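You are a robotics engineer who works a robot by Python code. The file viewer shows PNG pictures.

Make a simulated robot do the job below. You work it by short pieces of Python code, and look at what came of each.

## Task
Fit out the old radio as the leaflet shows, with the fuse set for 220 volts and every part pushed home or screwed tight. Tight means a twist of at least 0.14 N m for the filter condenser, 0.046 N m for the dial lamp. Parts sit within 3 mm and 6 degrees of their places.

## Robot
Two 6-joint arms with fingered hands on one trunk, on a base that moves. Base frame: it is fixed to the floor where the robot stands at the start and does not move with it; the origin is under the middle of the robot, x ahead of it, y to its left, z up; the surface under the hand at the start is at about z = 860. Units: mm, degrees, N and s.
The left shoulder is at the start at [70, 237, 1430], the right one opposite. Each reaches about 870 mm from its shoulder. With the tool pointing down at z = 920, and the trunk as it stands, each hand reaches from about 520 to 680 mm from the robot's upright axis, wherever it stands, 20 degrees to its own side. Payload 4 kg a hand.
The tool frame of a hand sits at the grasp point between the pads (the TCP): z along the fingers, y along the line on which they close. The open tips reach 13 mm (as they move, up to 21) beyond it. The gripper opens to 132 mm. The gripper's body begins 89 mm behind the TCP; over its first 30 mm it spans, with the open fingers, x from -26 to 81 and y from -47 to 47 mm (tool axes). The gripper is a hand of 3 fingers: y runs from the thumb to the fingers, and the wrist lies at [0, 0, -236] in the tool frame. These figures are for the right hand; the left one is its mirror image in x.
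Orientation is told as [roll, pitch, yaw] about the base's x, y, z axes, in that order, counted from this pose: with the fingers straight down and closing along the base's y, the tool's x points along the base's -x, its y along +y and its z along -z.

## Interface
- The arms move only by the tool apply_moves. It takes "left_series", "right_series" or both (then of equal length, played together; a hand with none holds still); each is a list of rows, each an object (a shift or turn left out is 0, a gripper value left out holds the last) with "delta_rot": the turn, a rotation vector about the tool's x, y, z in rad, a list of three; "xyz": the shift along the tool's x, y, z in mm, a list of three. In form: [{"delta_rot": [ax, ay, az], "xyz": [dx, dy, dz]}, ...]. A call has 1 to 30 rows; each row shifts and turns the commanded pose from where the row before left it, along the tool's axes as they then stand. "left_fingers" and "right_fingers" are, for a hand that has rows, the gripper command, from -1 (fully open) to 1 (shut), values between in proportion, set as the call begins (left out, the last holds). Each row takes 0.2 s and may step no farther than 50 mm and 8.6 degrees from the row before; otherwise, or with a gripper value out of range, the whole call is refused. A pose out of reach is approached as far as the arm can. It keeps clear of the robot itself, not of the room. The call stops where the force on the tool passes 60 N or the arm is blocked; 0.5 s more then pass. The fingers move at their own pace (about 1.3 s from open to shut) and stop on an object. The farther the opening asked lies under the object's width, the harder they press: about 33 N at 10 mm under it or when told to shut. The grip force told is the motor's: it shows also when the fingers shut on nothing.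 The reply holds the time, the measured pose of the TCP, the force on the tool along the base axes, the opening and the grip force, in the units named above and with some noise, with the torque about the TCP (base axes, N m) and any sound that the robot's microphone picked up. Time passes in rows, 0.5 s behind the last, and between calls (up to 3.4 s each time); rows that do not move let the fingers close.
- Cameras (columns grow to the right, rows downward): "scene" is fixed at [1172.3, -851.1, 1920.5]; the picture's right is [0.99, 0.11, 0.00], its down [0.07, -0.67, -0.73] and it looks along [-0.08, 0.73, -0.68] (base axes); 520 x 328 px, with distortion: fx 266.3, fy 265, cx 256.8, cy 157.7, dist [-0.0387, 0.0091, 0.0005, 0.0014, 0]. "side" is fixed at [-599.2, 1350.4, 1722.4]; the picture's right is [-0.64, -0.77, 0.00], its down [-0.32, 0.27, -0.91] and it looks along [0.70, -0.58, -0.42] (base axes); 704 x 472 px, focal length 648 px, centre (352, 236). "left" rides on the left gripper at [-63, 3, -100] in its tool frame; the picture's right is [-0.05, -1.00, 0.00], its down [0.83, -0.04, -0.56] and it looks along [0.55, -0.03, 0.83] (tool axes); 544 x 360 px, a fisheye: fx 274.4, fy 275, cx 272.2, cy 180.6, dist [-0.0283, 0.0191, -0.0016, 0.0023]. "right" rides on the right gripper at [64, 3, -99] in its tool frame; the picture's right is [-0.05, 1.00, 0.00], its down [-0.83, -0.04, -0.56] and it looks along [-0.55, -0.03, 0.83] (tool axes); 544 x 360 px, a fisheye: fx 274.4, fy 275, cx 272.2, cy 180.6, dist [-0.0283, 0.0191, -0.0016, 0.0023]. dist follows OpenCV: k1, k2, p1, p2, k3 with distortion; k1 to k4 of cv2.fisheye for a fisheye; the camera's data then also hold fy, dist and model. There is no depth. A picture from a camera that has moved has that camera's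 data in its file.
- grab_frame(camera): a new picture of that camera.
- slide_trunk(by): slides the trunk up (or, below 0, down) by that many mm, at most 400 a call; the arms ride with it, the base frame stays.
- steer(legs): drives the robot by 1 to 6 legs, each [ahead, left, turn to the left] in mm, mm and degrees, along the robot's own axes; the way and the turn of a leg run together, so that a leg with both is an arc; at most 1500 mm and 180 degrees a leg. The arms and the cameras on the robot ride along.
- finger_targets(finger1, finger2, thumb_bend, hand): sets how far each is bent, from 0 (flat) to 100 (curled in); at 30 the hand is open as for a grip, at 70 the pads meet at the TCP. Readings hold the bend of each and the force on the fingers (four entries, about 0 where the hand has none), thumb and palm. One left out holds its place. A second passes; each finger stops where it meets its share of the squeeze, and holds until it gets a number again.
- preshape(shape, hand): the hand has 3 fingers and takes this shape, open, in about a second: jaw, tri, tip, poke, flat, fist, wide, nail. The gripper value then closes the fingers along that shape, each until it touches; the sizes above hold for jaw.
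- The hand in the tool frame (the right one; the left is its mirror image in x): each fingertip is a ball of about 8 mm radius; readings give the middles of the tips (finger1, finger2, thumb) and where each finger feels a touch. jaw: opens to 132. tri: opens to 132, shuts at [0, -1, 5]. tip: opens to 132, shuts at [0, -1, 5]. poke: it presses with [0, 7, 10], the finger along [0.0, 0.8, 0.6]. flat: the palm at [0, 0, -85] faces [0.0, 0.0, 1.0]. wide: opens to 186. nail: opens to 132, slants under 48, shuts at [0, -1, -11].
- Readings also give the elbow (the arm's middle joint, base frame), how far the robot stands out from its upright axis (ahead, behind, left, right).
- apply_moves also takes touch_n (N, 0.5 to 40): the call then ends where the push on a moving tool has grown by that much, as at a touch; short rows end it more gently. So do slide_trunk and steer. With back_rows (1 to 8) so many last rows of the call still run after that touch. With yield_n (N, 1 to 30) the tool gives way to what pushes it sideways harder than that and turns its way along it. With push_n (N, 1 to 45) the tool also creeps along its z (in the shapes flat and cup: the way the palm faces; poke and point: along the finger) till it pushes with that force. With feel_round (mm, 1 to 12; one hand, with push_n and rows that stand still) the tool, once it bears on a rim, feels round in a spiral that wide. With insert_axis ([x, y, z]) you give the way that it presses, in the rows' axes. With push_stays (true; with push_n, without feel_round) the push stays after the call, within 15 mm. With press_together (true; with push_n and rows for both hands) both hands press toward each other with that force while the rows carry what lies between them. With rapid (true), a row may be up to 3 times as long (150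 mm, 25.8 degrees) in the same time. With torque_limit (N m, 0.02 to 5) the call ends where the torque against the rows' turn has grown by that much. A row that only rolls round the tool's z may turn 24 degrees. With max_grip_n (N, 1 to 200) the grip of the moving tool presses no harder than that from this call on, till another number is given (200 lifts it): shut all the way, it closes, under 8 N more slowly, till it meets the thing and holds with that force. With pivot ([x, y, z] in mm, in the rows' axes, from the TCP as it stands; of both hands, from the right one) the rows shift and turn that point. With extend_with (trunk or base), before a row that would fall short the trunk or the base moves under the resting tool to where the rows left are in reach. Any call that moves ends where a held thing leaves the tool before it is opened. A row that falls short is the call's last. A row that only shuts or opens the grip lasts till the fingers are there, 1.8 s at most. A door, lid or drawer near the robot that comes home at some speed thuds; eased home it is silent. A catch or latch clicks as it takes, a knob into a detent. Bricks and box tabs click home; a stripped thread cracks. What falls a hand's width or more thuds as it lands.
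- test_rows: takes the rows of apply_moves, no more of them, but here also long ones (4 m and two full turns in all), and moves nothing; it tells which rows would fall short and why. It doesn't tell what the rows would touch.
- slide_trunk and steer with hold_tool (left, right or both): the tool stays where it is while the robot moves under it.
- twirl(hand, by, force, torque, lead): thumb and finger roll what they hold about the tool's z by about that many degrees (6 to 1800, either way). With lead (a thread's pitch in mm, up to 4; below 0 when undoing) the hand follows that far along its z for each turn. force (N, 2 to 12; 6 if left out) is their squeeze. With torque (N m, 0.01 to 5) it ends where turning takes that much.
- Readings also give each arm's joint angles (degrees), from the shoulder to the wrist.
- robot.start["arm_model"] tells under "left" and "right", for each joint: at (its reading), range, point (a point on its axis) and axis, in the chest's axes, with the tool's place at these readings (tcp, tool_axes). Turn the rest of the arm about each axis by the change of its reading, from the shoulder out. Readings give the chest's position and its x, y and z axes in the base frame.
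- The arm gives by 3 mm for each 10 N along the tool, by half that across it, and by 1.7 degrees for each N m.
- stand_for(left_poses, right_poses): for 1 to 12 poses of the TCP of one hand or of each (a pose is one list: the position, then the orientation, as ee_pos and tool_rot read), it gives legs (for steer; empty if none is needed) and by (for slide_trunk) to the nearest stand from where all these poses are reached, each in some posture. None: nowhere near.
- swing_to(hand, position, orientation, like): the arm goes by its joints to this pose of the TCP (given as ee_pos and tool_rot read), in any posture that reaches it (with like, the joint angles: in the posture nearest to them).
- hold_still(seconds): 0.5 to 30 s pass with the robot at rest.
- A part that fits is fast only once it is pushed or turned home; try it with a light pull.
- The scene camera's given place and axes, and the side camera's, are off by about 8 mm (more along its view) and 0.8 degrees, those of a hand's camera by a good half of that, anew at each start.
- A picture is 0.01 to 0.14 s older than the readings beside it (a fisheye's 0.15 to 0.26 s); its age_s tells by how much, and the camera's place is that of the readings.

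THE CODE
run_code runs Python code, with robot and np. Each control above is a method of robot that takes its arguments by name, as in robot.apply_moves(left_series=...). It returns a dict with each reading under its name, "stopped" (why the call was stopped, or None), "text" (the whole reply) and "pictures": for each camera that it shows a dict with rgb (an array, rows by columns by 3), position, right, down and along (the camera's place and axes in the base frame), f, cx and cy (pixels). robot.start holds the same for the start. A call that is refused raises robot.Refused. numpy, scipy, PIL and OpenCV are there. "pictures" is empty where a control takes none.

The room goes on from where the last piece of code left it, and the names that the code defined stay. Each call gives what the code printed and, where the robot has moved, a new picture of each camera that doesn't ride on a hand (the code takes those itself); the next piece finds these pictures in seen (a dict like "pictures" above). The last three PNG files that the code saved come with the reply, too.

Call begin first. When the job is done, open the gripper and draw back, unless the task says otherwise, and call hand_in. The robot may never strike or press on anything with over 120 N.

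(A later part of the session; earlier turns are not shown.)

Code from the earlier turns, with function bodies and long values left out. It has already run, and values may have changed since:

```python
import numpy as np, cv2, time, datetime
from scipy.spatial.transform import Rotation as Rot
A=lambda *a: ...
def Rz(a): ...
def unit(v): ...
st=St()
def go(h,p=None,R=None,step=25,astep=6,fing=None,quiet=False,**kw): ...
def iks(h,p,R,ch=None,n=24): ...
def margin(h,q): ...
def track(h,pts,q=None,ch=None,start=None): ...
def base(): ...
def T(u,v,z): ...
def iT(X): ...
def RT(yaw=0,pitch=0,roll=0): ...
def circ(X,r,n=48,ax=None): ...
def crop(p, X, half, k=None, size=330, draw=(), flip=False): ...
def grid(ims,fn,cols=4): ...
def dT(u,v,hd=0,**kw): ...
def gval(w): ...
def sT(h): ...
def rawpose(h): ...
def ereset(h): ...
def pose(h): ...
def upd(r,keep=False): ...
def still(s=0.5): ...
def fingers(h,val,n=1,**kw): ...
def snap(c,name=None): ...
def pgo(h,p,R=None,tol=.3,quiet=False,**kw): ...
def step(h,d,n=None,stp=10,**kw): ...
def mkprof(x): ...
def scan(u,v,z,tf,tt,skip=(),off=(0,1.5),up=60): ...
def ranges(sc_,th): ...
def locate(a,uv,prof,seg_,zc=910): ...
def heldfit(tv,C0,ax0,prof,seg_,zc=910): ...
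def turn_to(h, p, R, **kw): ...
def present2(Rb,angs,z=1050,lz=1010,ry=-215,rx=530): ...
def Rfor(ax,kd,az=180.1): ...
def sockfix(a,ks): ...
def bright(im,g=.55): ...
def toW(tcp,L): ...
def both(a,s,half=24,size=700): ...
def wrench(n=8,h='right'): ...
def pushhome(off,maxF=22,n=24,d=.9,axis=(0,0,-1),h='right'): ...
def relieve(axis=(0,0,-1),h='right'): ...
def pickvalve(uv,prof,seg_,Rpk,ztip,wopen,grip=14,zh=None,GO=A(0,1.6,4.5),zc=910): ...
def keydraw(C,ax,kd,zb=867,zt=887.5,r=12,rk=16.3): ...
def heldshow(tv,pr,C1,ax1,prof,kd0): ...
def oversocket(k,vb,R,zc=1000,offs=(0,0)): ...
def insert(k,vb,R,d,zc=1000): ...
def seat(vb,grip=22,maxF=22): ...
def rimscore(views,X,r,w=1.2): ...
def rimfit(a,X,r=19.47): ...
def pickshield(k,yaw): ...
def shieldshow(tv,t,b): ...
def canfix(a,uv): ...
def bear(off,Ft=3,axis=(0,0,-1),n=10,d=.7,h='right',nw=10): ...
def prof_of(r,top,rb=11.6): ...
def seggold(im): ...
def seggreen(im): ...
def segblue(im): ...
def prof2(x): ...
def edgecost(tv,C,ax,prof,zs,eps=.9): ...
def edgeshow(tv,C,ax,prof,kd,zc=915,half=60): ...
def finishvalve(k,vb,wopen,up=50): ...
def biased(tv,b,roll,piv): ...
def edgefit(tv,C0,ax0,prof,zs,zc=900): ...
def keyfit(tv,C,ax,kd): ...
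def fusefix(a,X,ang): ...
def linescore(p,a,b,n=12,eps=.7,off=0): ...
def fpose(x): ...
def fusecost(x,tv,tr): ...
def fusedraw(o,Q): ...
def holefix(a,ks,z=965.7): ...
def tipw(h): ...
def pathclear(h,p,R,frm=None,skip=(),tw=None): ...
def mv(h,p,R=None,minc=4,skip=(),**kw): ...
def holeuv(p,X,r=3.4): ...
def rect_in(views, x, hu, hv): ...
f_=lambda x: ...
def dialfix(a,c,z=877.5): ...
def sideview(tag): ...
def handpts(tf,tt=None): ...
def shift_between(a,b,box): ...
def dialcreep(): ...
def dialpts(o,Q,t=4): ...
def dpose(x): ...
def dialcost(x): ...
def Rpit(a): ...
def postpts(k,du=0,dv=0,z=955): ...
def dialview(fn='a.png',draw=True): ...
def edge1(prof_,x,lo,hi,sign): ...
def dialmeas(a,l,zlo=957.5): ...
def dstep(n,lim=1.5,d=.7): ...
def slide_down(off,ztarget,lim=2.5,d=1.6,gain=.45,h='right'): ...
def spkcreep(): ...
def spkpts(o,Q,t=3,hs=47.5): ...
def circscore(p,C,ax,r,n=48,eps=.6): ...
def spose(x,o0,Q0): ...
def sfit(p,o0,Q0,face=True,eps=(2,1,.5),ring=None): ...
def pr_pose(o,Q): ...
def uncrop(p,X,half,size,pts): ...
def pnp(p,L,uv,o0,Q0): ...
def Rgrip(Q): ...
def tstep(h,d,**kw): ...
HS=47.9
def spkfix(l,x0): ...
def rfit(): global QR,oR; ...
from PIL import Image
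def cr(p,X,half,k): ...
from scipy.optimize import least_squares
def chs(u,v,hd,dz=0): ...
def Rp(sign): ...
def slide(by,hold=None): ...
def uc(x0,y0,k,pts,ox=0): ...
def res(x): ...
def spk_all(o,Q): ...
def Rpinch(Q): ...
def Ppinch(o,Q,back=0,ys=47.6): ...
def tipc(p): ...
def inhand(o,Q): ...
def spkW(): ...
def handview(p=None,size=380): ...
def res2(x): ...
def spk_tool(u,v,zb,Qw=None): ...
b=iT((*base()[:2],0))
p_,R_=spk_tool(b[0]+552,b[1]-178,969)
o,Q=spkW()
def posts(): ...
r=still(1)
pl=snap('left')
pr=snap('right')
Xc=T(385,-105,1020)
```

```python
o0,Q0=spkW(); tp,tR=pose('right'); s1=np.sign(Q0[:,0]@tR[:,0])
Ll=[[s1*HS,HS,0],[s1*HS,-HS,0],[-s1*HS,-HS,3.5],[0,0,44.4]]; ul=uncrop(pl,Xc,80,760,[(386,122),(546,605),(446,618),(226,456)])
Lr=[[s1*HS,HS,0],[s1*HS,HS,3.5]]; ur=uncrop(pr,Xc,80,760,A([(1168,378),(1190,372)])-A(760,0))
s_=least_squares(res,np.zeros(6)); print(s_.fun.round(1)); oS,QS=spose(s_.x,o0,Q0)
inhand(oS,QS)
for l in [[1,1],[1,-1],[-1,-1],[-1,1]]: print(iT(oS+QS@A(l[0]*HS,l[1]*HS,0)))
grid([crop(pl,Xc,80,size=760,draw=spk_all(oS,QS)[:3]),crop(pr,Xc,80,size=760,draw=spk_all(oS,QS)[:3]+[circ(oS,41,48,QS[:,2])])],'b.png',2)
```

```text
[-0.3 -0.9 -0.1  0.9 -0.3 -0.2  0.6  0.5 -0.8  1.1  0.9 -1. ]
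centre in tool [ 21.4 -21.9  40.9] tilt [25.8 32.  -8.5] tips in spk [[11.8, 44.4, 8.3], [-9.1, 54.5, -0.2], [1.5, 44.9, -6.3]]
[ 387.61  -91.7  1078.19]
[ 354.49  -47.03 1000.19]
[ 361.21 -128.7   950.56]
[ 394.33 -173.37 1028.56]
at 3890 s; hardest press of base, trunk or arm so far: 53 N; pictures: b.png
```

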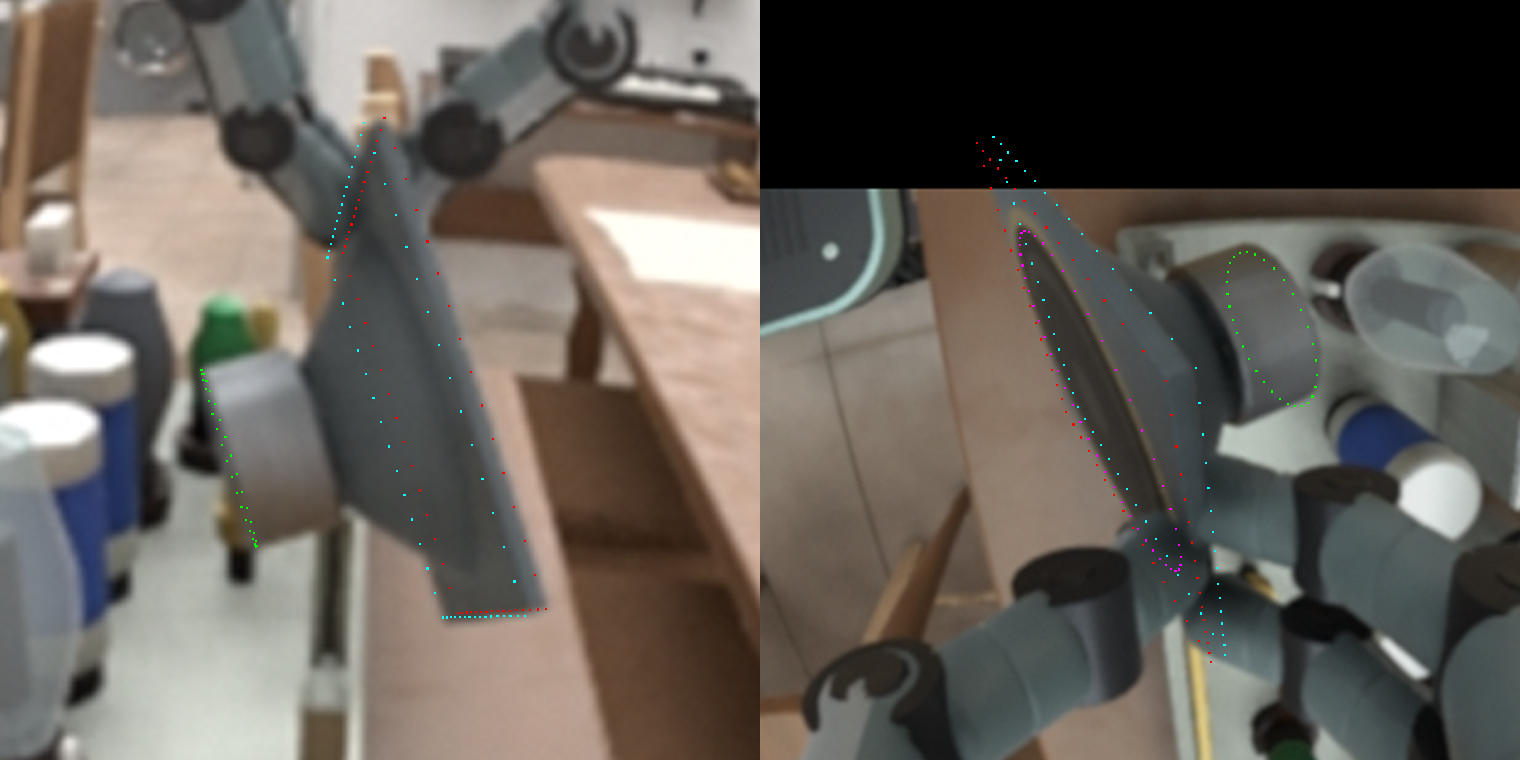

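```python
oT,QT=inhand(oS,QS)
import io,contextlib
_upd=upd
def upd(r,keep=False):
    buf=io.StringIO()
    with contextlib.redirect_stdout(buf): x=_upd(r,keep)
    for l in buf.getvalue().split('\n'):
        if l.strip() and 'hardest press of base, trunk or arm so far: 53 N' not in l: print(l)
    return x
r=robot.steer(legs=[[0,220,0]],touch_n=6); upd(r); ereset('right'); ereset('left')
print([l for l in r['text'].split('\n') if not l.startswith(('left_','right_'))])
r=still(1); sT('right'); print(wrench(2)); print(r['right_finger forces'],r['right_touch'])
pl=snap('left'); pr=snap('right'); o,Q=spkW()
grid([crop(pl,o,80,size=760,draw=spk_all(o,Q)[:3]),handview(pr,760)],'b.png',2)
```

```text
centre in tool [ 21.4 -21.9  40.9] tilt [25.8 32.  -8.5] tips in spk [[11.8, 44.4, 8.3], [-9.1, 54.5, -0.2], [1.5, 44.9, -6.3]]
['t: 3894.9', 'trunk travel left (down, up): [-897.0, 43.0]', 'robot x, y, heading: [-230.4, 275.4, 13.7]', 'stands out: [632.0, 241.0, 297.0, 294.0]', 'chest position: [-225.5, 277.4, 1454.5]', 'chest axes: [[0.971, 0.239, -0.0031], [-0.239, 0.971, -0.0004], [0.0029, 0.0011, 1.0]]', 'hardest press of base, trunk or arm so far: 53 N']
right t 3895.9 uvz [ 391.7   89.7 1058.4] rpy [  7.2  -1.3 -90.8] F [-0.7 -0.  -3.4] M [-0.073, -0.002, 0.02] w 0.3 g 21.2 q [  23   -2    0   95   -4 -111    0]
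(array([-0.1 , -0.12, -2.44]), array([-0.07, -0.  , -0.01]))
[12.7, 7.6, 0.0, 0.1, 17.7, 0.0] [[10.2, 1.6, 2.4], [-9.0, 2.4, 12.8], [2.3, -2.0, 6.1]]
at 3897 s; hardest press of base, trunk or arm so far: 53 N; pictures: scene, side, b.png
```

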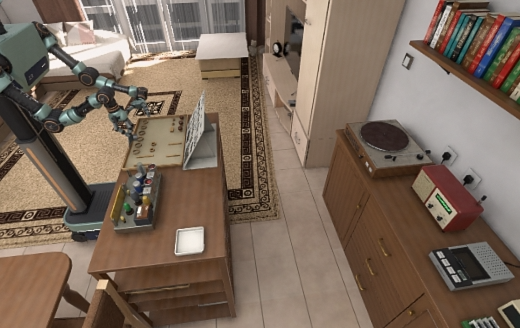

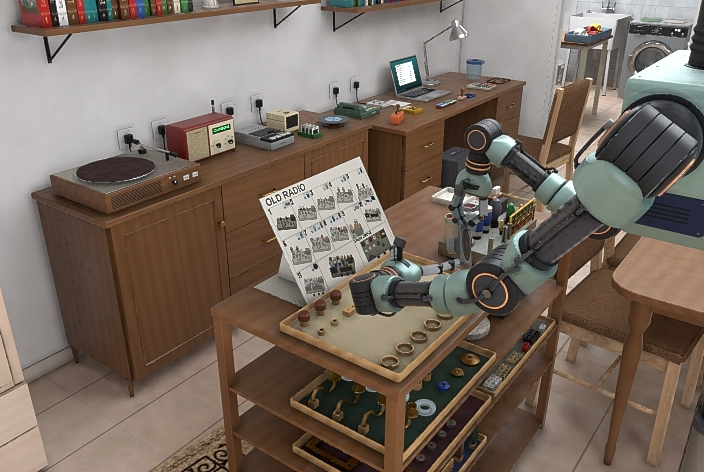

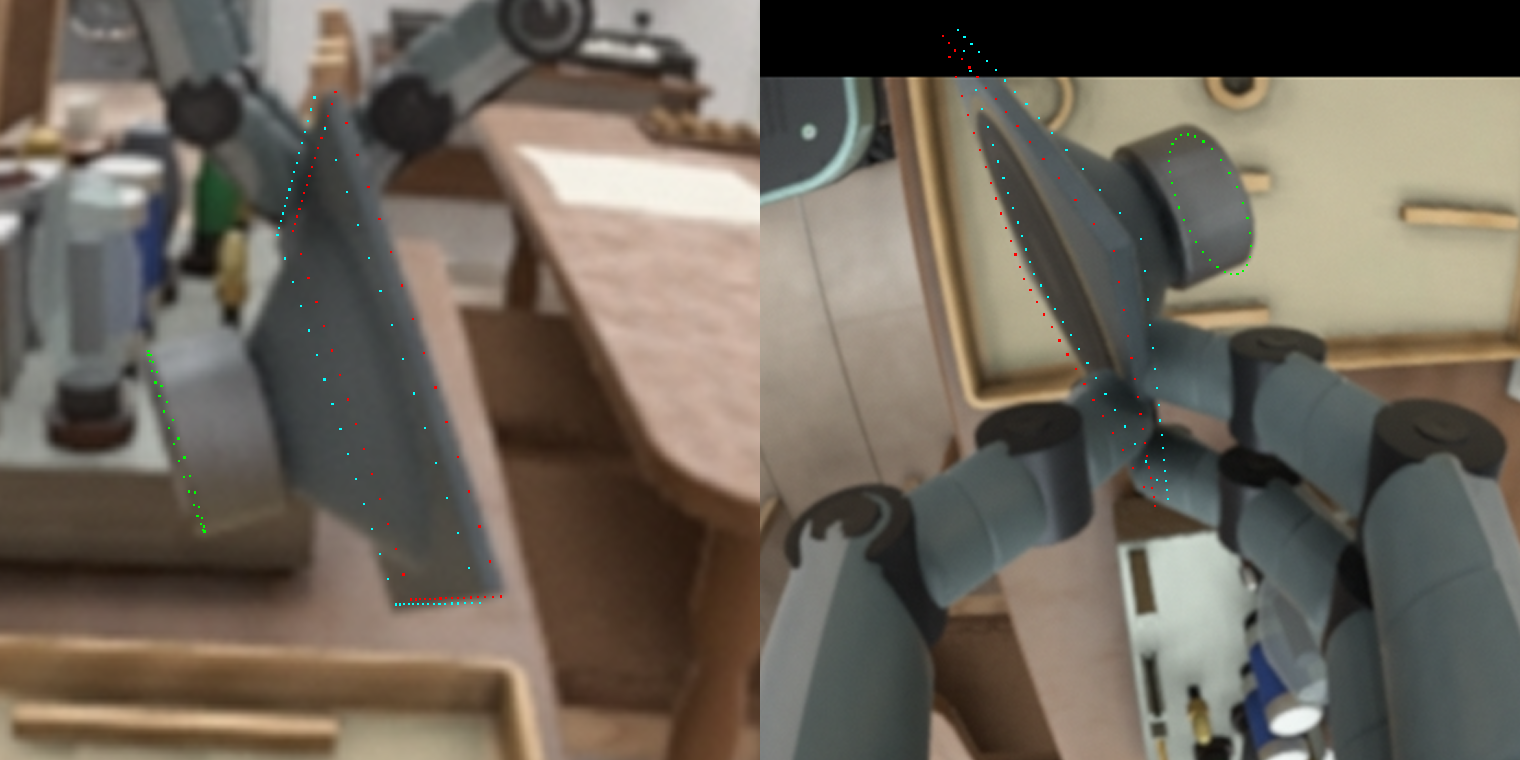

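```python
tp,tR=pose('right')
go('right',tp+T(25,-15,-55),tR,step=5,quiet=True); sT('right')
def Qlean(az,lean=34.9):
    n=T(np.cos(np.radians(az)),np.sin(np.radians(az)),0)*np.cos(np.radians(lean))+A(0,0,np.sin(np.radians(lean)))
    y=unit(A(0,0,1)-n*n[2]); z=-n; return np.stack([np.cross(y,z),y,z],1)
for az in (90,60):
  Ql=Qlean(az); oL=T(465,310,905.3)
  Rs=Ql@QT.T; ps_=oL-Rs@oT; print(az,iT(ps_),iT(Rs[:,2]))
  for bu,bv in ((-160,560),(-80,560),(-20,560),(-20,500),(-80,500)):
    c=chs(bu,bv,0,-42); out=[]
    for p_,R_ in ((ps_+A(0,0,30),Rs),(ps_,Rs),(Ppinch(oL,Ql),Rpinch(Ql))):
        s=iks('right',p_,R_,c,n=8); s=[q for q in s if q[5]<0]; out.append([(np.round(q,0).astype(int).tolist(),round(margin('right',q))) for q in s][:1])
    print(bu,bv,out)
```

```text
right t 3899.8 uvz [ 415.8   75.2 1003.2] rpy [  7.2  -1.3 -90.8] F [ 0.5  0.7 -2.2] M [-0.08, -0.032, 0.0] w 0.3 g 22.3 q [  24    0    0   82   -1 -100    0]
90 [468.86 281.82 947.73] [-0.54  0.13 -0.83]
-160 560 [[], [], []]
-80 560 [[], [], [([30, 20, 0, 49, 52, -90, 74], 25)]]
-20 560 [[([43, 8, 0, 38, 10, -115, 83], 0)], [([49, 7, 0, 22, 9, -105, 81], 10)], [([15, 24, 0, 69, 58, -92, 81], 23)]]
-20 500 [[], [([45, 2, 0, 29, 9, -108, 87], 7)], [([13, 17, 0, 75, 52, -92, 86], 23)]]
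-80 500 [[], [], [([26, 14, 0, 57, 48, -90, 81], 25)]]
60 [454.25 283.66 947.73] [-0.41  0.38 -0.83]
-160 560 [[], [], [([28, 18, 0, 53, 51, -73, 102], 41)]]
-80 560 [[], [], [([10, 23, 0, 77, 56, -74, 110], 41)]]
-20 560 [[], [([33, 14, 0, 47, 32, -110, 111], 5)], [([-3, 28, 0, 90, 60, -71, 114], 44)]]
-20 500 [[], [([31, 8, 0, 53, 29, -111, 116], 4)], [([-3, 19, 0, 95, 50, -74, 118], 41)]]
-80 500 [[([50, 7, 0, 26, 25, -104, 112], 11)], [], [([8, 15, 0, 82, 47, -76, 114], 38)]]
at 3900 s; hardest press of base, trunk or arm so far: 53 N; pictures: scene, side
```

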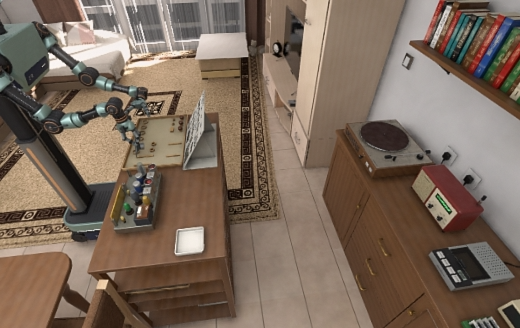

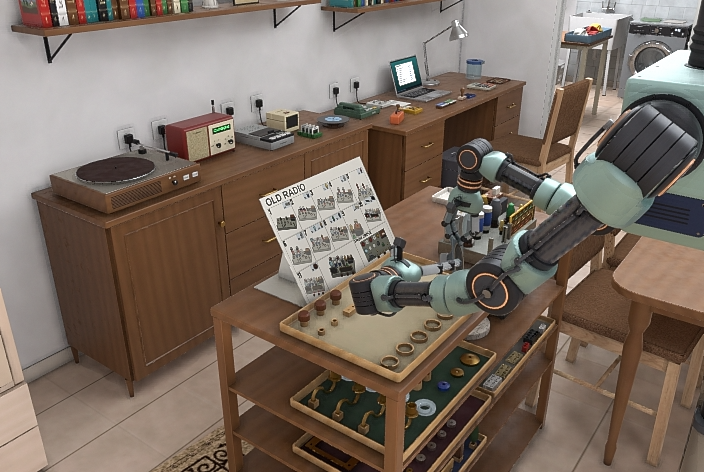

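```python
for az in (30,20,-90,-60,-120):
  Ql=Qlean(az); oL=T(465,300,905.3)
  Rs=Ql@QT.T; ps_=oL-Rs@oT; print(az,iT(ps_),iT(Rs[:,2]))
  for bu,bv in ((-160,560),(-80,560),(-160,660),(-80,660)):
    c=chs(bu,bv,0,-42); out=[]
    for p_,R_ in ((ps_+A(0,0,30),Rs),(Ppinch(oL,Ql),Rpinch(Ql))):
        s=iks('right',p_,R_,c,n=10); s=[q for q in s if q[5]<0]; out.append([(np.round(q,0).astype(int).tolist(),round(margin('right',q))) for q in s][:1])
    print('  ',bu,bv,out)
```

```text
30 [442.52 282.56 947.73] [-0.16  0.53 -0.83]
   -160 560 [[], [([12, 16, 0, 77, 37, -62, 141], 31)]]
   -80 560 [[([31, 19, 0, 54, 47, -103, 140], 12)], [([-3, 20, 0, 94, 39, -61, 147], 25)]]
   -160 660 [[], [([16, 27, 0, 66, 52, -59, 131], 41)]]
   -80 660 [[([44, 27, 0, 28, 45, -99, 123], 16)], [([-2, 34, 0, 85, 57, -56, 139], 33)]]
20 [439.84 286.73 947.73] [-0.07  0.55 -0.83]
   -160 560 [[([56, 16, 0, 11, 41, -85, 134], 9)], [([10, 13, 0, 81, 28, -60, 154], 18)]]
   -80 560 [[([25, 21, 0, 63, 52, -99, 152], 16)], [([-5, 17, 0, 98, 29, -60, 159], 13)]]
   -160 660 [[], [([12, 25, 0, 73, 44, -56, 147], 25)]]
   -80 660 [[([33, 29, 0, 44, 55, -98, 138], 17)], [([-5, 32, 0, 90, 47, -53, 155], 17)]]
-90 [461.14 328.18 947.73] [ 0.54 -0.13 -0.83]
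   -160 560 [[([14, -4, 0, 85, -11, -66, -90], 19)], []]
   -80 560 [[([-1, -5, 0, 102, -12, -69, -92], 18)], [([27, -15, 0, 57, -47, -90, -81], 8)]]
   -160 660 [[([14, 11, 0, 83, 4, -65, -92], 34)], []]
   -80 660 [[([-1, 15, 0, 101, 6, -67, -87], 38)], [([24, -4, 0, 63, -38, -89, -87], 19)]]
-60 [447.56 322.48 947.73] [ 0.53  0.16 -0.83]
   -160 560 [[([12, 8, 0, 87, 18, -67, -123], 31)], [([25, -13, 0, 60, -44, -73, -108], 10)]]
   -80 560 [[([-3, 10, 0, 104, 19, -68, -120], 33)], [([8, -16, 0, 82, -47, -76, -114], 7)]]
   -160 660 [[([13, 22, 0, 81, 34, -63, -127], 45)], [([24, -1, 0, 64, -32, -72, -114], 22)]]
   -80 660 [[([-4, 29, 0, 98, 38, -61, -119], 46)], [([8, -2, 0, 86, -32, -77, -117], 21)]]
-120 [475.75 326.34 947.73] [ 0.41 -0.38 -0.83]
   -160 560 [[([23, -11, 0, 70, -34, -71, -55], 12)], []]
   -80 560 [[([8, -14, 0, 91, -37, -74, -60], 9)], []]
   -160 660 [[([23, 2, 0, 72, -21, -71, -59], 25)], []]
   -80 660 [[([8, 3, 0, 93, -20, -76, -61], 26)], []]
at 3900 s; hardest press of base, trunk or arm so far: 53 N; pictures: none, as the robot has not moved
```

```python
b=iT((*base()[:2],0)); print(b)
go('left',T(b[0]+470,b[1]+10,1050),RT(-90,-80),quiet=True)
tp,tR=pose('right'); go('right',T(b[0]+545,b[1]-235,1003),tR,step=5,quiet=True)
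r=robot.steer(legs=[[-62-b[0],560-b[1],0]],touch_n=6); upd(r); ereset('right'); ereset('left'); print(r['stopped'],iT((*base()[:2],0)))
r=still(.5); sT('right'); print(r['right_finger forces'],r['right_touch'])
Ql=Qlean(30); oL=T(465,300,905.3); Rs=Ql@QT.T; ps_=oL-Rs@oT
tp,tR=pose('right')
Rmid=Rz(-150)@tR
pts=[(T(470,305,1000),Rz(-50)@tR),(T(460,300,1000),Rz(-100)@tR),(T(450,290,1000),Rmid),(ps_+A(0,0,25),Rs)]
for i in range(1,5): print(track('right',pts[:i]))
def lowest(p,R):
    o=p+R@oT; Q=R@QT; return min(np.vstack(spk_all(o,Q))[:,2])
rv=Rot.from_matrix(Rmid.T@Rs).as_rotvec()
print([round(lowest(pts[2][0]+(pts[3][0]-pts[2][0])*s,Rmid@Rot.from_rotvec(rv*s).as_matrix()),1) for s in np.linspace(0,1,6)])
```

```text
[-156.96  322.86    0.  ]
None [-60.58 560.19   0.  ]
right t 3909.7 uvz [ 483.6  326.4 1002.6] rpy [  7.2  -1.3 -90.7] F [-0.3 -0.7 -2.8] M [-0.068, -0.024, -0.01] w 0.3 g 21.9 q [  19   -2    0   90   -3 -102    0]
[12.7, 7.5, 0.0, 0.0, 17.6, 0.1] [[10.1, 0.6, 2.6], [-9.5, 2.7, 12.8], [1.9, -1.9, 6.4]]
(array([  21.,    0.,    0.,   87.,   -6., -104.,   49.]), np.float64(11.0), np.float64(0.0))
(array([  23.,    1.,    0.,   83.,   -6., -109.,   98.]), np.float64(6.2), np.float64(0.0))
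(array([  25.,    5.,    0.,   80.,    2., -112.,  149.]), np.float64(2.9), np.float64(0.0))
(array([  28.,   20.,    0.,   58.,   49., -103.,  141.]), np.float64(2.9), np.float64(0.1))
[np.float64(891.4), np.float64(887.8), np.float64(885.8), np.float64(885.3), np.float64(886.3), np.float64(888.7)]
at 3910 s; hardest press of base, trunk or arm so far: 53 N; pictures: scene, side
```

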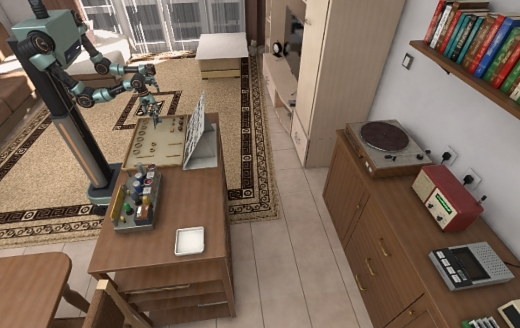

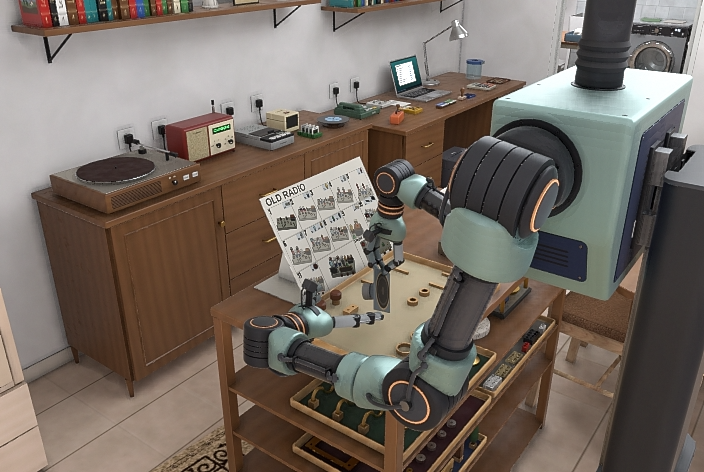

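```python
def gos(h,p,R=None,tol=3,**kw):
    R=pose(h)[1] if R is None else R
    kw.setdefault('quiet',True); go(h,p,R,**kw); t=st.r['text']
    e=np.linalg.norm(rawpose(h)[0]-p)
    if e>tol or 'out of reach' in t or 'leant' in t: raise RuntimeError('fell short by %.1f: %s'%(e,[l for l in t.split('\n') if not l.startswith(('left_','right_'))]))
for p_,R_ in pts:
    gos('right',p_,R_,step=6,astep=2.5); r=st.r; print(r['right_finger forces'],r['right_force'])
sT('right')
gos('left',T(440,500,990),RT(-90,-70))
r=still(1); print(r['right_finger forces'],r['right_touch'],r['right_mean force'])
pl=snap('left'); pr=snap('right'); o,Q=spkW()
grid([crop(pl,o,80,size=760,draw=spk_all(o,Q)[:3]),handview(pr,760)],'b.png',2)
```

```text
[12.6, 7.4, 0.1, 0.0, 17.8, 0.0] [1.0, 0.2, -2.8]
[12.6, 7.4, 0.1, 0.1, 17.9, 0.0] [0.1, 0.4, -2.1]
[12.9, 7.4, 0.0, 0.1, 18.2, 0.0] [0.2, 0.4, -3.3]
[12.4, 7.0, 0.0, 0.0, 18.4, 0.1] [0.0, -0.2, -2.5]
right t 3926.5 uvz [442.2 282.2 972.2] rpy [ -9.6 -32.6 124.3] F [-0.  -0.2 -2.5] M [-0.022, 0.036, -0.03] w 0.3 g 22.3 q [  26   20    0   64   49 -104  144]
[12.8, 8.1, 0.1, 0.1, 19.3, 0.1] [[10.5, 1.6, 2.0], [-6.9, 3.0, 13.2], [1.5, -1.2, 5.0]] [-0.21, -0.1, -2.52]
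at 3929 s; hardest press of base, trunk or arm so far: 53 N; pictures: scene, side, b.png
```

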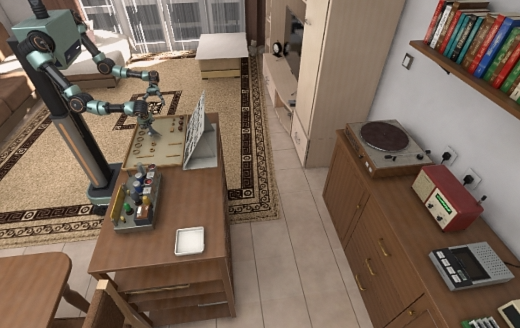

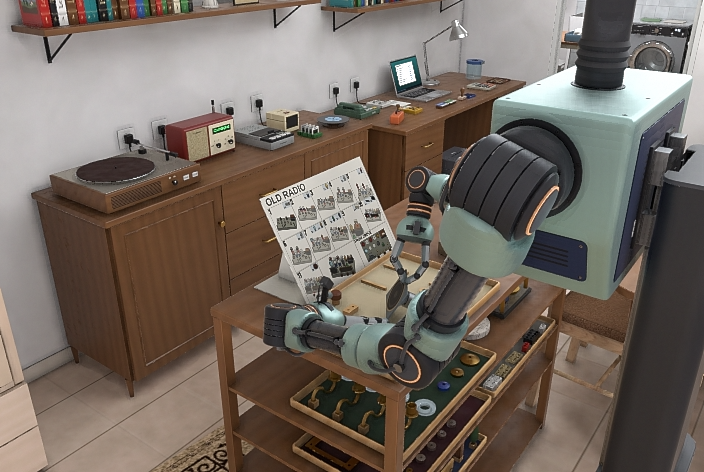

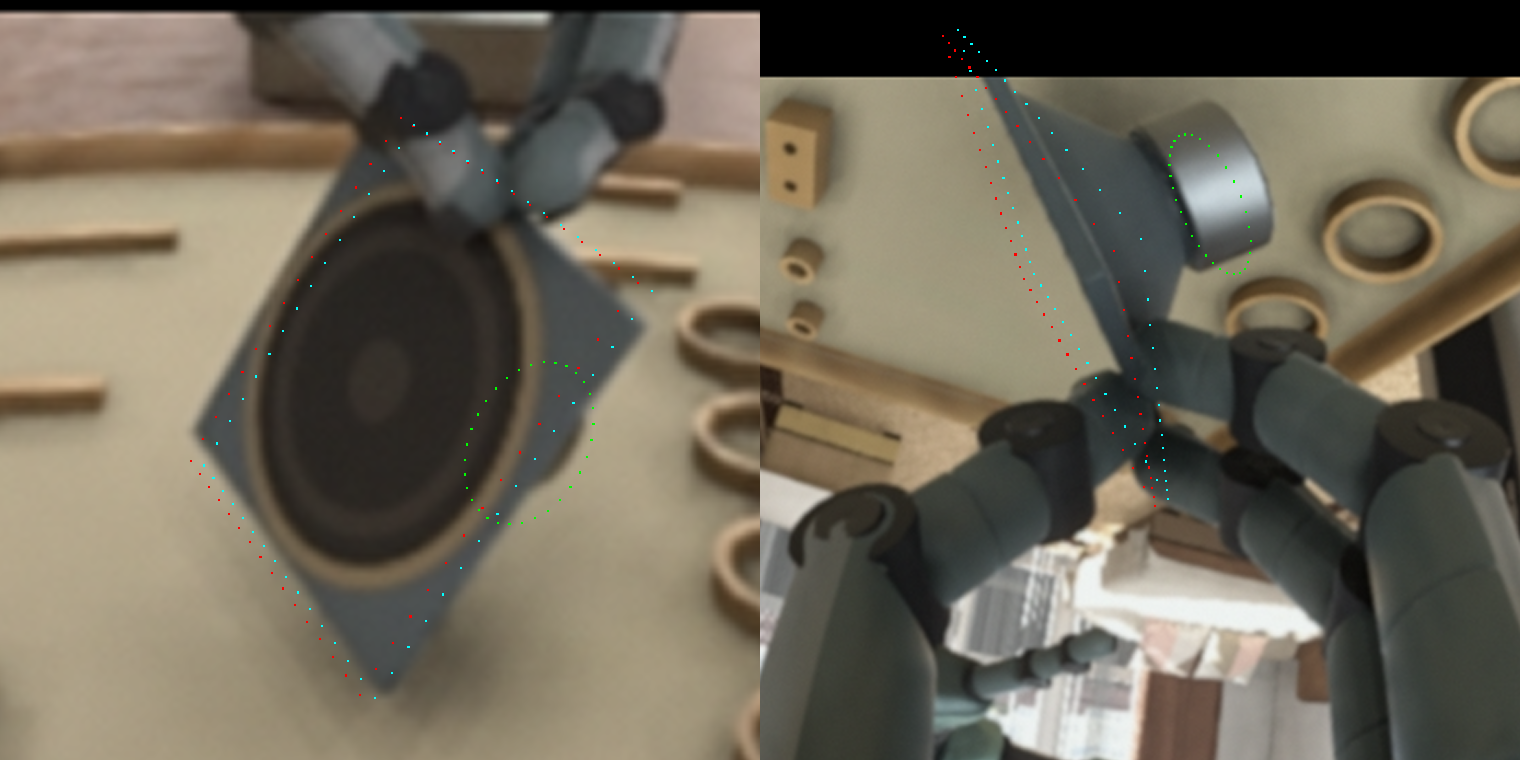

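```python
o0,Q0=o,Q; tp,tR=pose('right'); s1=np.sign(Q0[:,0]@tR[:,0])
L4=[[s1*HS,-HS,0],[-s1*HS,-HS,0],[-s1*HS,HS,0],[s1*HS,HS,0]]
ul=uncrop(pl,o,80,760,[(193,432),(385,695),(646,326),(378,112)])
oS,QS=pnp(pl,L4,ul,o0,Q0); oS,QS=sfit(pl,oS,QS,eps=(1,.6,.4),ring=41.0)
oT,QT=inhand(oS,QS)
for l in L4: print(iT(oS+QS@A(l)))
print('normal',iT(-QS[:,2]))
az=np.degrees(np.arctan2(*iT(-QS[:,2])[1::-1])); print(az)
Ql=Qlean(az,33); Rs=Ql@QT.T; ps_=T(465,300,905.3)-Rs@oT
print(track('right',[(ps_+A(0,0,10),Rs)]))
gos('right',ps_+A(0,0,10),Rs,step=3,astep=1.5)
for i in range(14):
    step('right',(0,0,-1.2)); r=still(.5); F=iT(r['right_mean force']); print(i,F,r['right_finger forces'])
    if F[2]>-.6: break
pl=snap('left'); pr=snap('right'); o,Q=spkW()
grid([crop(pl,o,80,size=760,draw=spk_all(o,Q)[:3]),handview(pr,760)],'b.png',2)
```

```text
pnp rms 0.69
centre in tool [ 26.8 -19.   41. ] tilt [ 17.7  40.4 -13.5] tips in spk [[11.6, 43.9, 10.5], [-7.6, 57.4, 3.2], [3.3, 47.1, -5.1]]
[513.74 261.64 892.58]
[461.   339.93 876.3 ]
[415.48 326.58 959.53]
[468.23 248.28 975.81]
normal [0.69 0.56 0.47]
39.16608316100396
(array([  44.,   20.,    0.,   23.,   49., -100.,  120.]), np.float64(11.4), np.float64(0.1))
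0 [ 0.34 -0.3  -2.31] [12.4, 7.5, 0.1, 0.1, 18.6, 0.0]
1 [ 0.39  0.47 -2.71] [12.0, 8.3, 0.0, 0.0, 18.6, 0.1]
2 [ 0.15 -0.03 -2.31] [12.0, 8.3, 0.0, 0.0, 18.6, 0.1]
3 [-0.04  0.21 -2.36] [12.2, 8.3, 0.0, 0.1, 18.6, 0.0]
4 [-0.09 -0.13 -2.69] [12.1, 8.2, 0.1, 0.0, 18.7, 0.1]
5 [-0.08 -0.01 -2.35] [11.2, 8.2, 0.0, 0.1, 17.6, 0.0]
6 [-0.42  0.18 -2.13] [11.4, 8.3, 0.1, 0.0, 17.8, 0.0]
7 [-0.2   0.3   1.61] [11.1, 8.7, 0.1, 0.1, 19.1, 0.0]
at 3940 s; hardest press of base, trunk or arm so far: 53 N; pictures: scene, side, b.png
```

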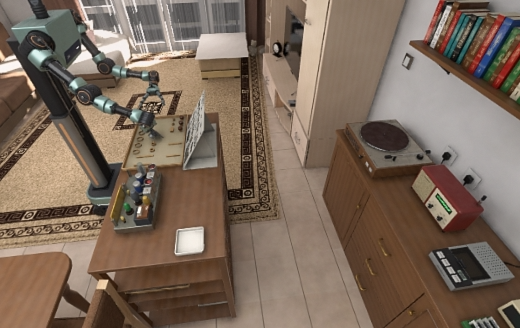

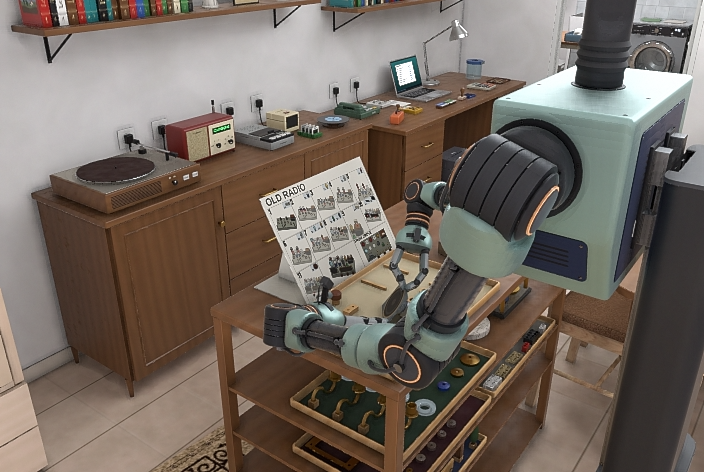

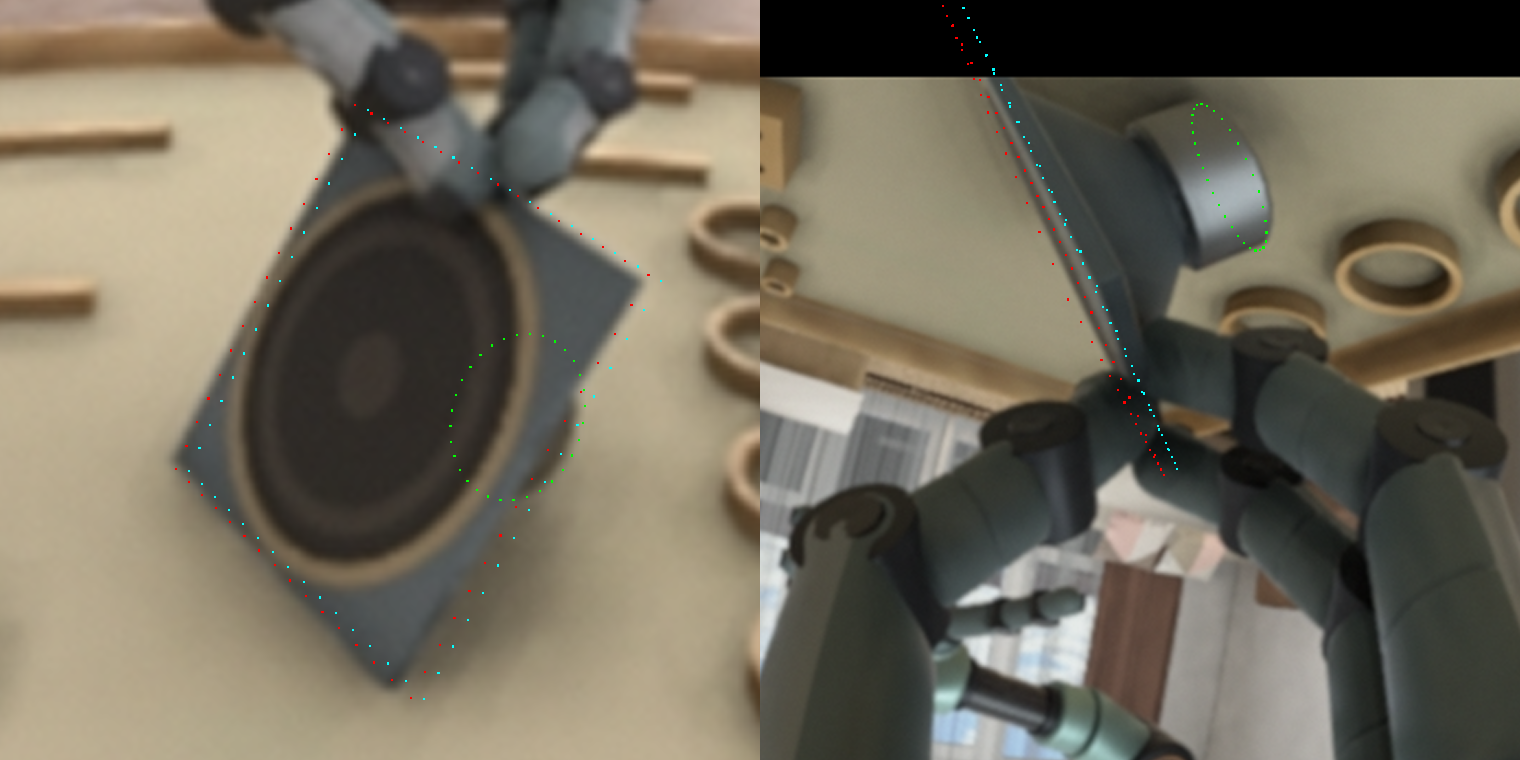

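```python
step('right',(0,0,.4))
fingers('right',gval(8),n=2); fingers('right',gval(30),n=2)
tp,tR=pose('right'); gos('right',tp+Q[:,1]*40,tR,step=6)
still(1); pl=snap('left'); pr=snap('right')
oS,QS=sfit(pl,o,Q,eps=(2,1,.6,.4),ring=41.0)
for l in L4: print(iT(oS+QS@A(l)))
print('normal',iT(-QS[:,2]))
grid([crop(pl,oS,80,size=760,draw=spk_all(oS,QS)[:1]+[circ(oS,41,48,QS[:,2])]),crop(pr,oS,80,size=760,draw=spk_all(oS,QS)[:3])],'b.png',2)
```

```text
[517.24 274.58 865.93]
[460.98 352.11 866.51]
[417.09 319.69 945.25]
[473.35 242.15 944.68]
normal [0.67 0.48 0.57]
at 3945 s; hardest press of base, trunk or arm so far: 53 N; pictures: scene, side, b.png
```

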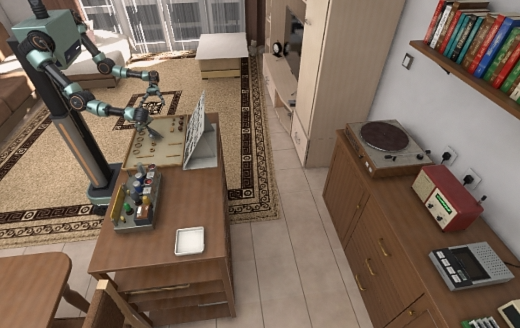

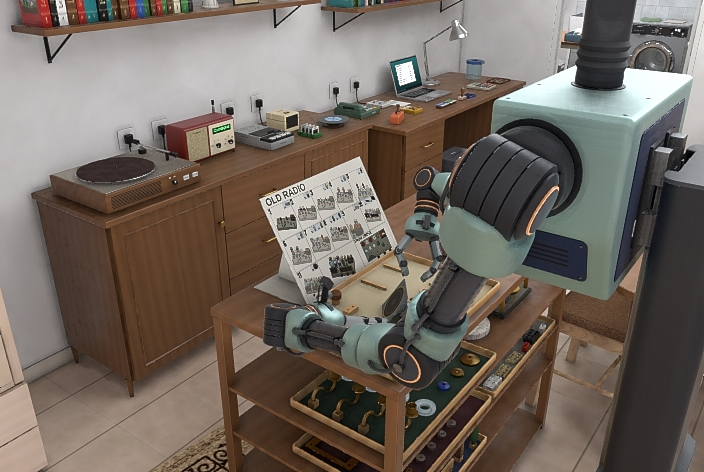

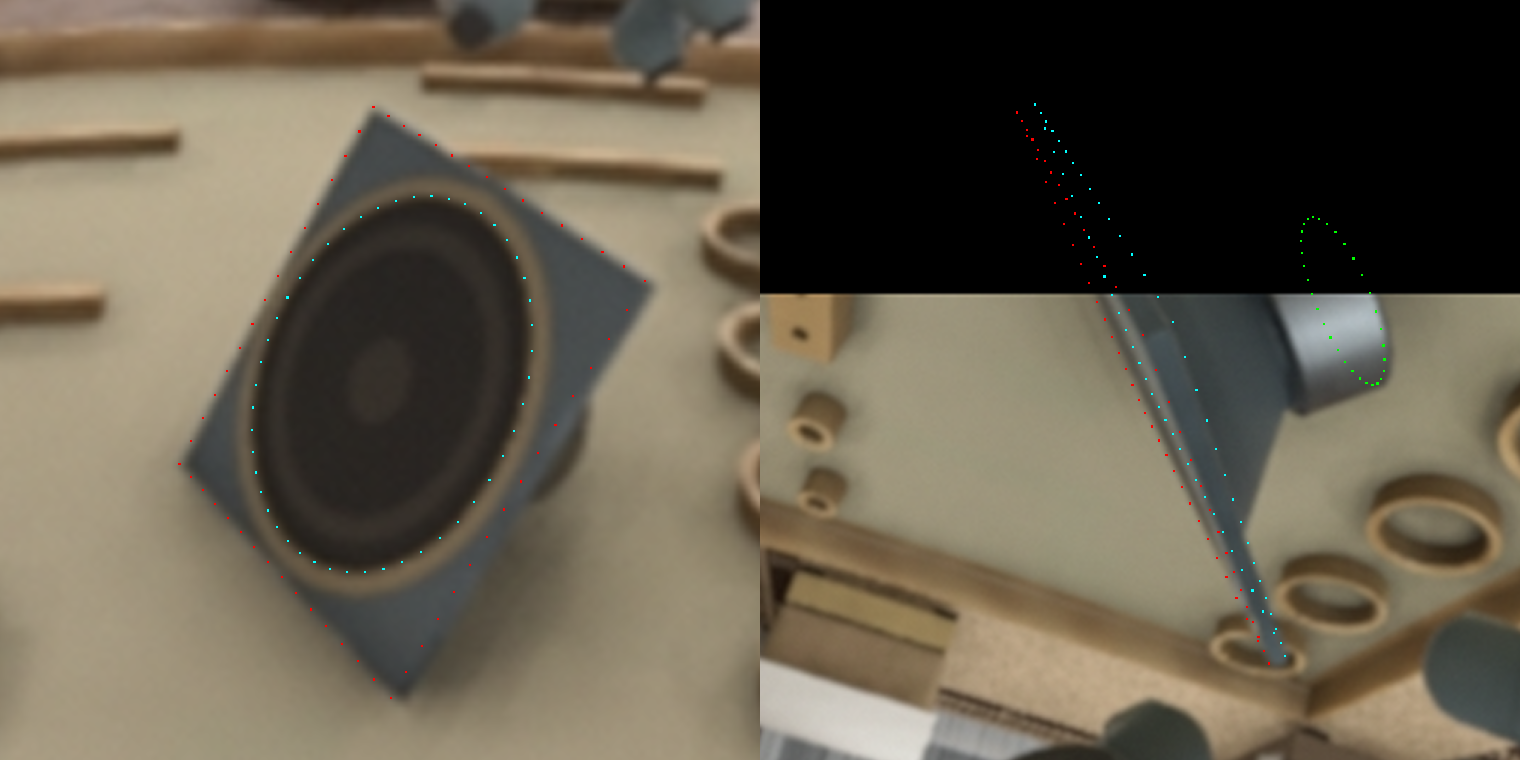

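```python
print(track('right',[(Ppinch(oS,QS,32),Rpinch(QS)),(Ppinch(oS,QS,0),Rpinch(QS))]))
gos('right',Ppinch(oS,QS,32),Rpinch(QS),step=10,astep=4); fingers('right',gval(18))
pgo('right',Ppinch(oS,QS,18),Rpinch(QS),quiet=True); sT('right')
still(.7); pl=snap('left'); pr=snap('right')
oS,QS=sfit(pl,oS,QS,eps=(1,.6,.4),ring=41.0)
Ct=oS+QS[:,1]*40
grid([crop(pl,oS+QS[:,1]*15,80,size=760,draw=spk_all(oS,QS)[:1]+tipc(pl)),crop(pr,Ct,65,size=760,draw=spk_all(oS,QS)[:3])],'b.png',2)
```

```text
(array([ -3.,  24.,   0.,  94.,  46., -63., 140.]), np.float64(15.3), np.float64(0.0))
right t 3950.8 uvz [435.5 273.9 958.1] rpy [-34.7  -0.3 126. ] F [ 0.5 -0.8 -0.5] M [-0.012, -0.007, -0.02] w 17.4 g 0.0 q [ -6  25   0 100  45 -64 144]
at 3952 s; hardest press of base, trunk or arm so far: 53 N; pictures: scene, side, b.png
```

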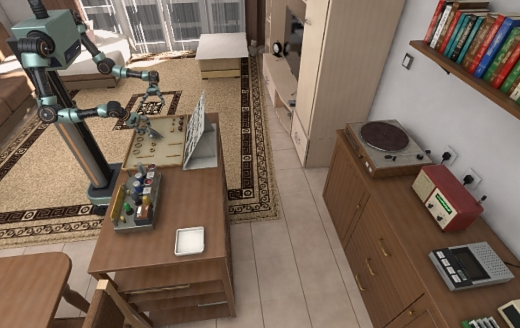

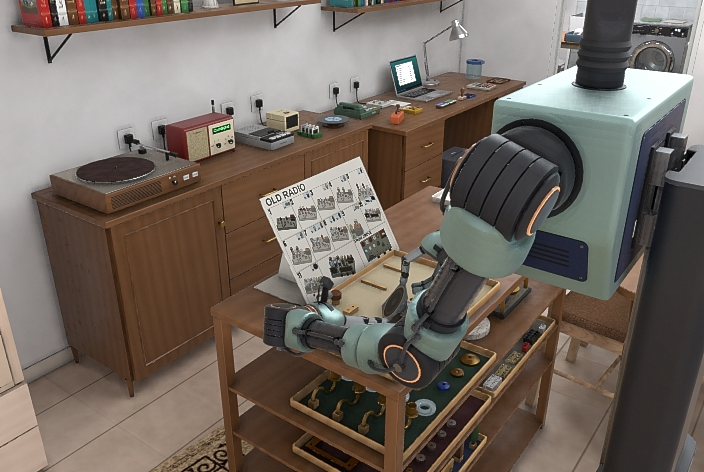

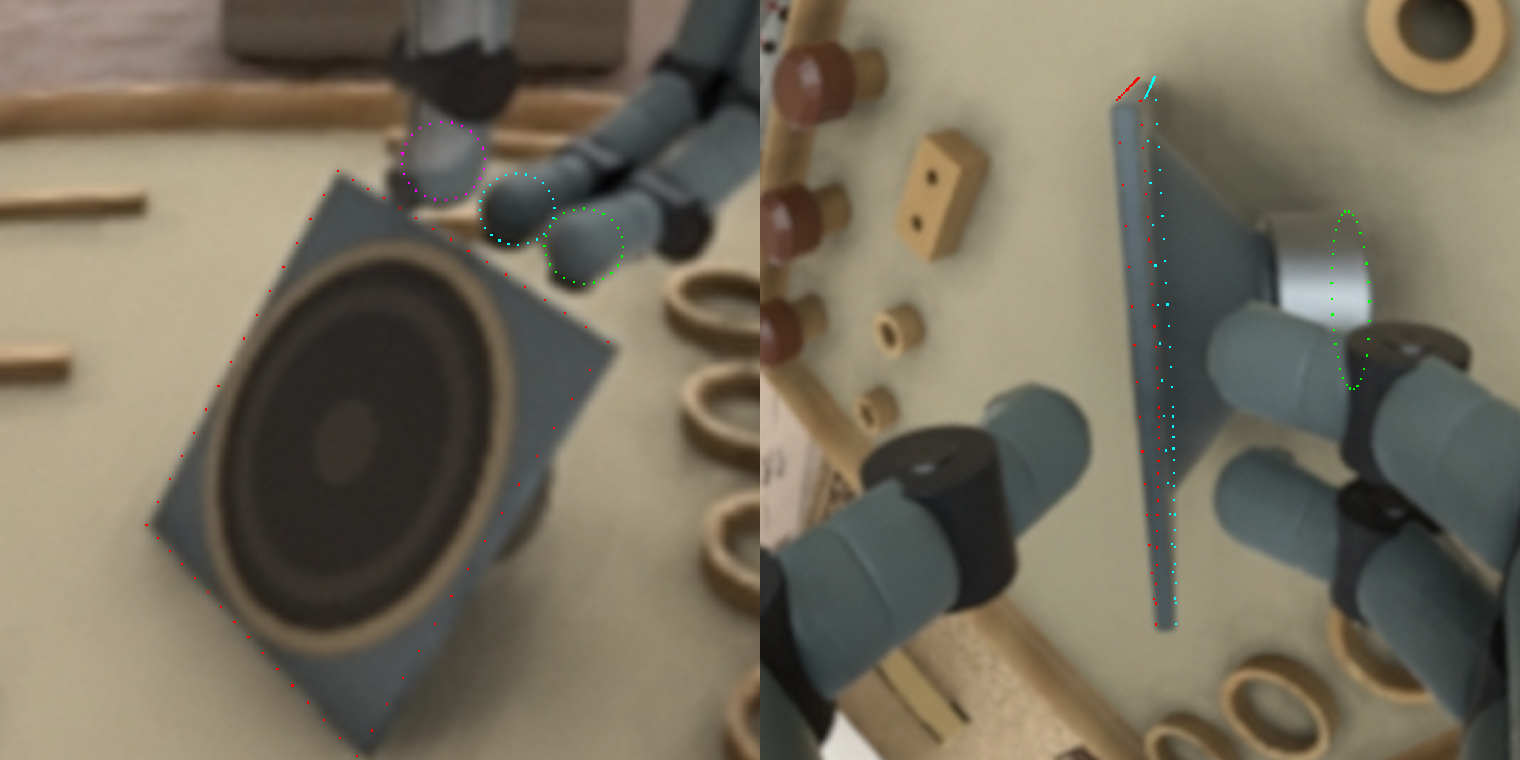

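```python
Rg=Rpinch(QS); dd=Rg@A(-.7,-.5,0)
gos('right',Ppinch(oS,QS,0,47.5)+dd,Rg,step=2.5); pgo('right',Ppinch(oS,QS,0,47.5)+dd,Rg,quiet=True)
still(.5); pa=snap('right'); oS2,QS2=sfit(snap('left'),oS,QS,eps=(1,.6,.4),ring=41.0); print('moved',iT(oS2-oS))
fingers('right',1,n=3,max_grip_n=22); r=still(.5); print(iT(r['right_mean force']),r['right_width'],r['right_finger forces'],r['right_touch'])
for i in range(4):
    step('right',(0,0,2)); r=still(.5); print(iT(r['right_mean force']),r['right_width'],r['right_gripper_force'],r['right_finger forces'],r['right_touch'])
oT,QT=A(1.1,-6,47.6),Rot.from_rotvec(np.radians([5.5,.8,0])).as_matrix()@Rpinch(np.eye(3)).T
pl=snap('left'); pr=snap('right'); o,Q=spkW()
oS,QS=sfit(pl,o,Q,eps=(2,1,.6,.4),ring=41.0); inhand(oS,QS)
grid([crop(pl,oS,80,size=760,draw=spk_all(oS,QS)[:1]+tipc(pl)),handview(pr,760)],'b.png',2)
```

```text
moved [ 0.17 -1.1  -1.1 ]
[-1.05 -0.47  1.45] 0.7 [11.0, 9.8, 0.0, 0.0, 19.7, 0.1] [[8.8, 5.0, 9.5], [-9.4, 5.0, 7.9], [-0.5, -0.3, 3.8]]
[ 0.23  0.33 -2.34] 0.1 22.4 [10.9, 10.0, 0.1, 0.1, 18.9, 0.0] [[9.1, 4.1, 8.2], [-11.6, 3.8, 6.5], [0.0, -0.8, 3.7]]
[ 0.39  0.23 -2.8 ] 0.1 22.3 [10.8, 10.0, 0.1, 0.0, 18.8, 0.0] [[10.5, 4.7, 8.8], [-10.3, 4.1, 5.7], [0.0, -1.2, 4.1]]
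[-0.32  0.08 -2.53] 0.1 22.1 [11.8, 10.1, 0.0, 0.1, 19.7, 0.1] [[9.9, 4.0, 8.3], [-10.7, 3.6, 5.1], [0.7, -0.5, 4.9]]
[ 0.22  0.09 -2.81] 0.1 22.3 [11.9, 10.1, 0.0, 0.0, 19.8, 0.0] [[9.9, 4.3, 8.1], [-11.2, 3.3, 4.8], [0.2, -1.0, 3.4]]
centre in tool [ 0.6 -2.9 47.8] tilt [ 5.3 -1.2 -2.7] tips in spk [[9.1, 44.1, 6.7], [-13.8, 43.2, 7.5], [-0.5, 43.8, -8.8]]
at 3961 s; hardest press of base, trunk or arm so far: 53 N; pictures: scene, side, b.png
```

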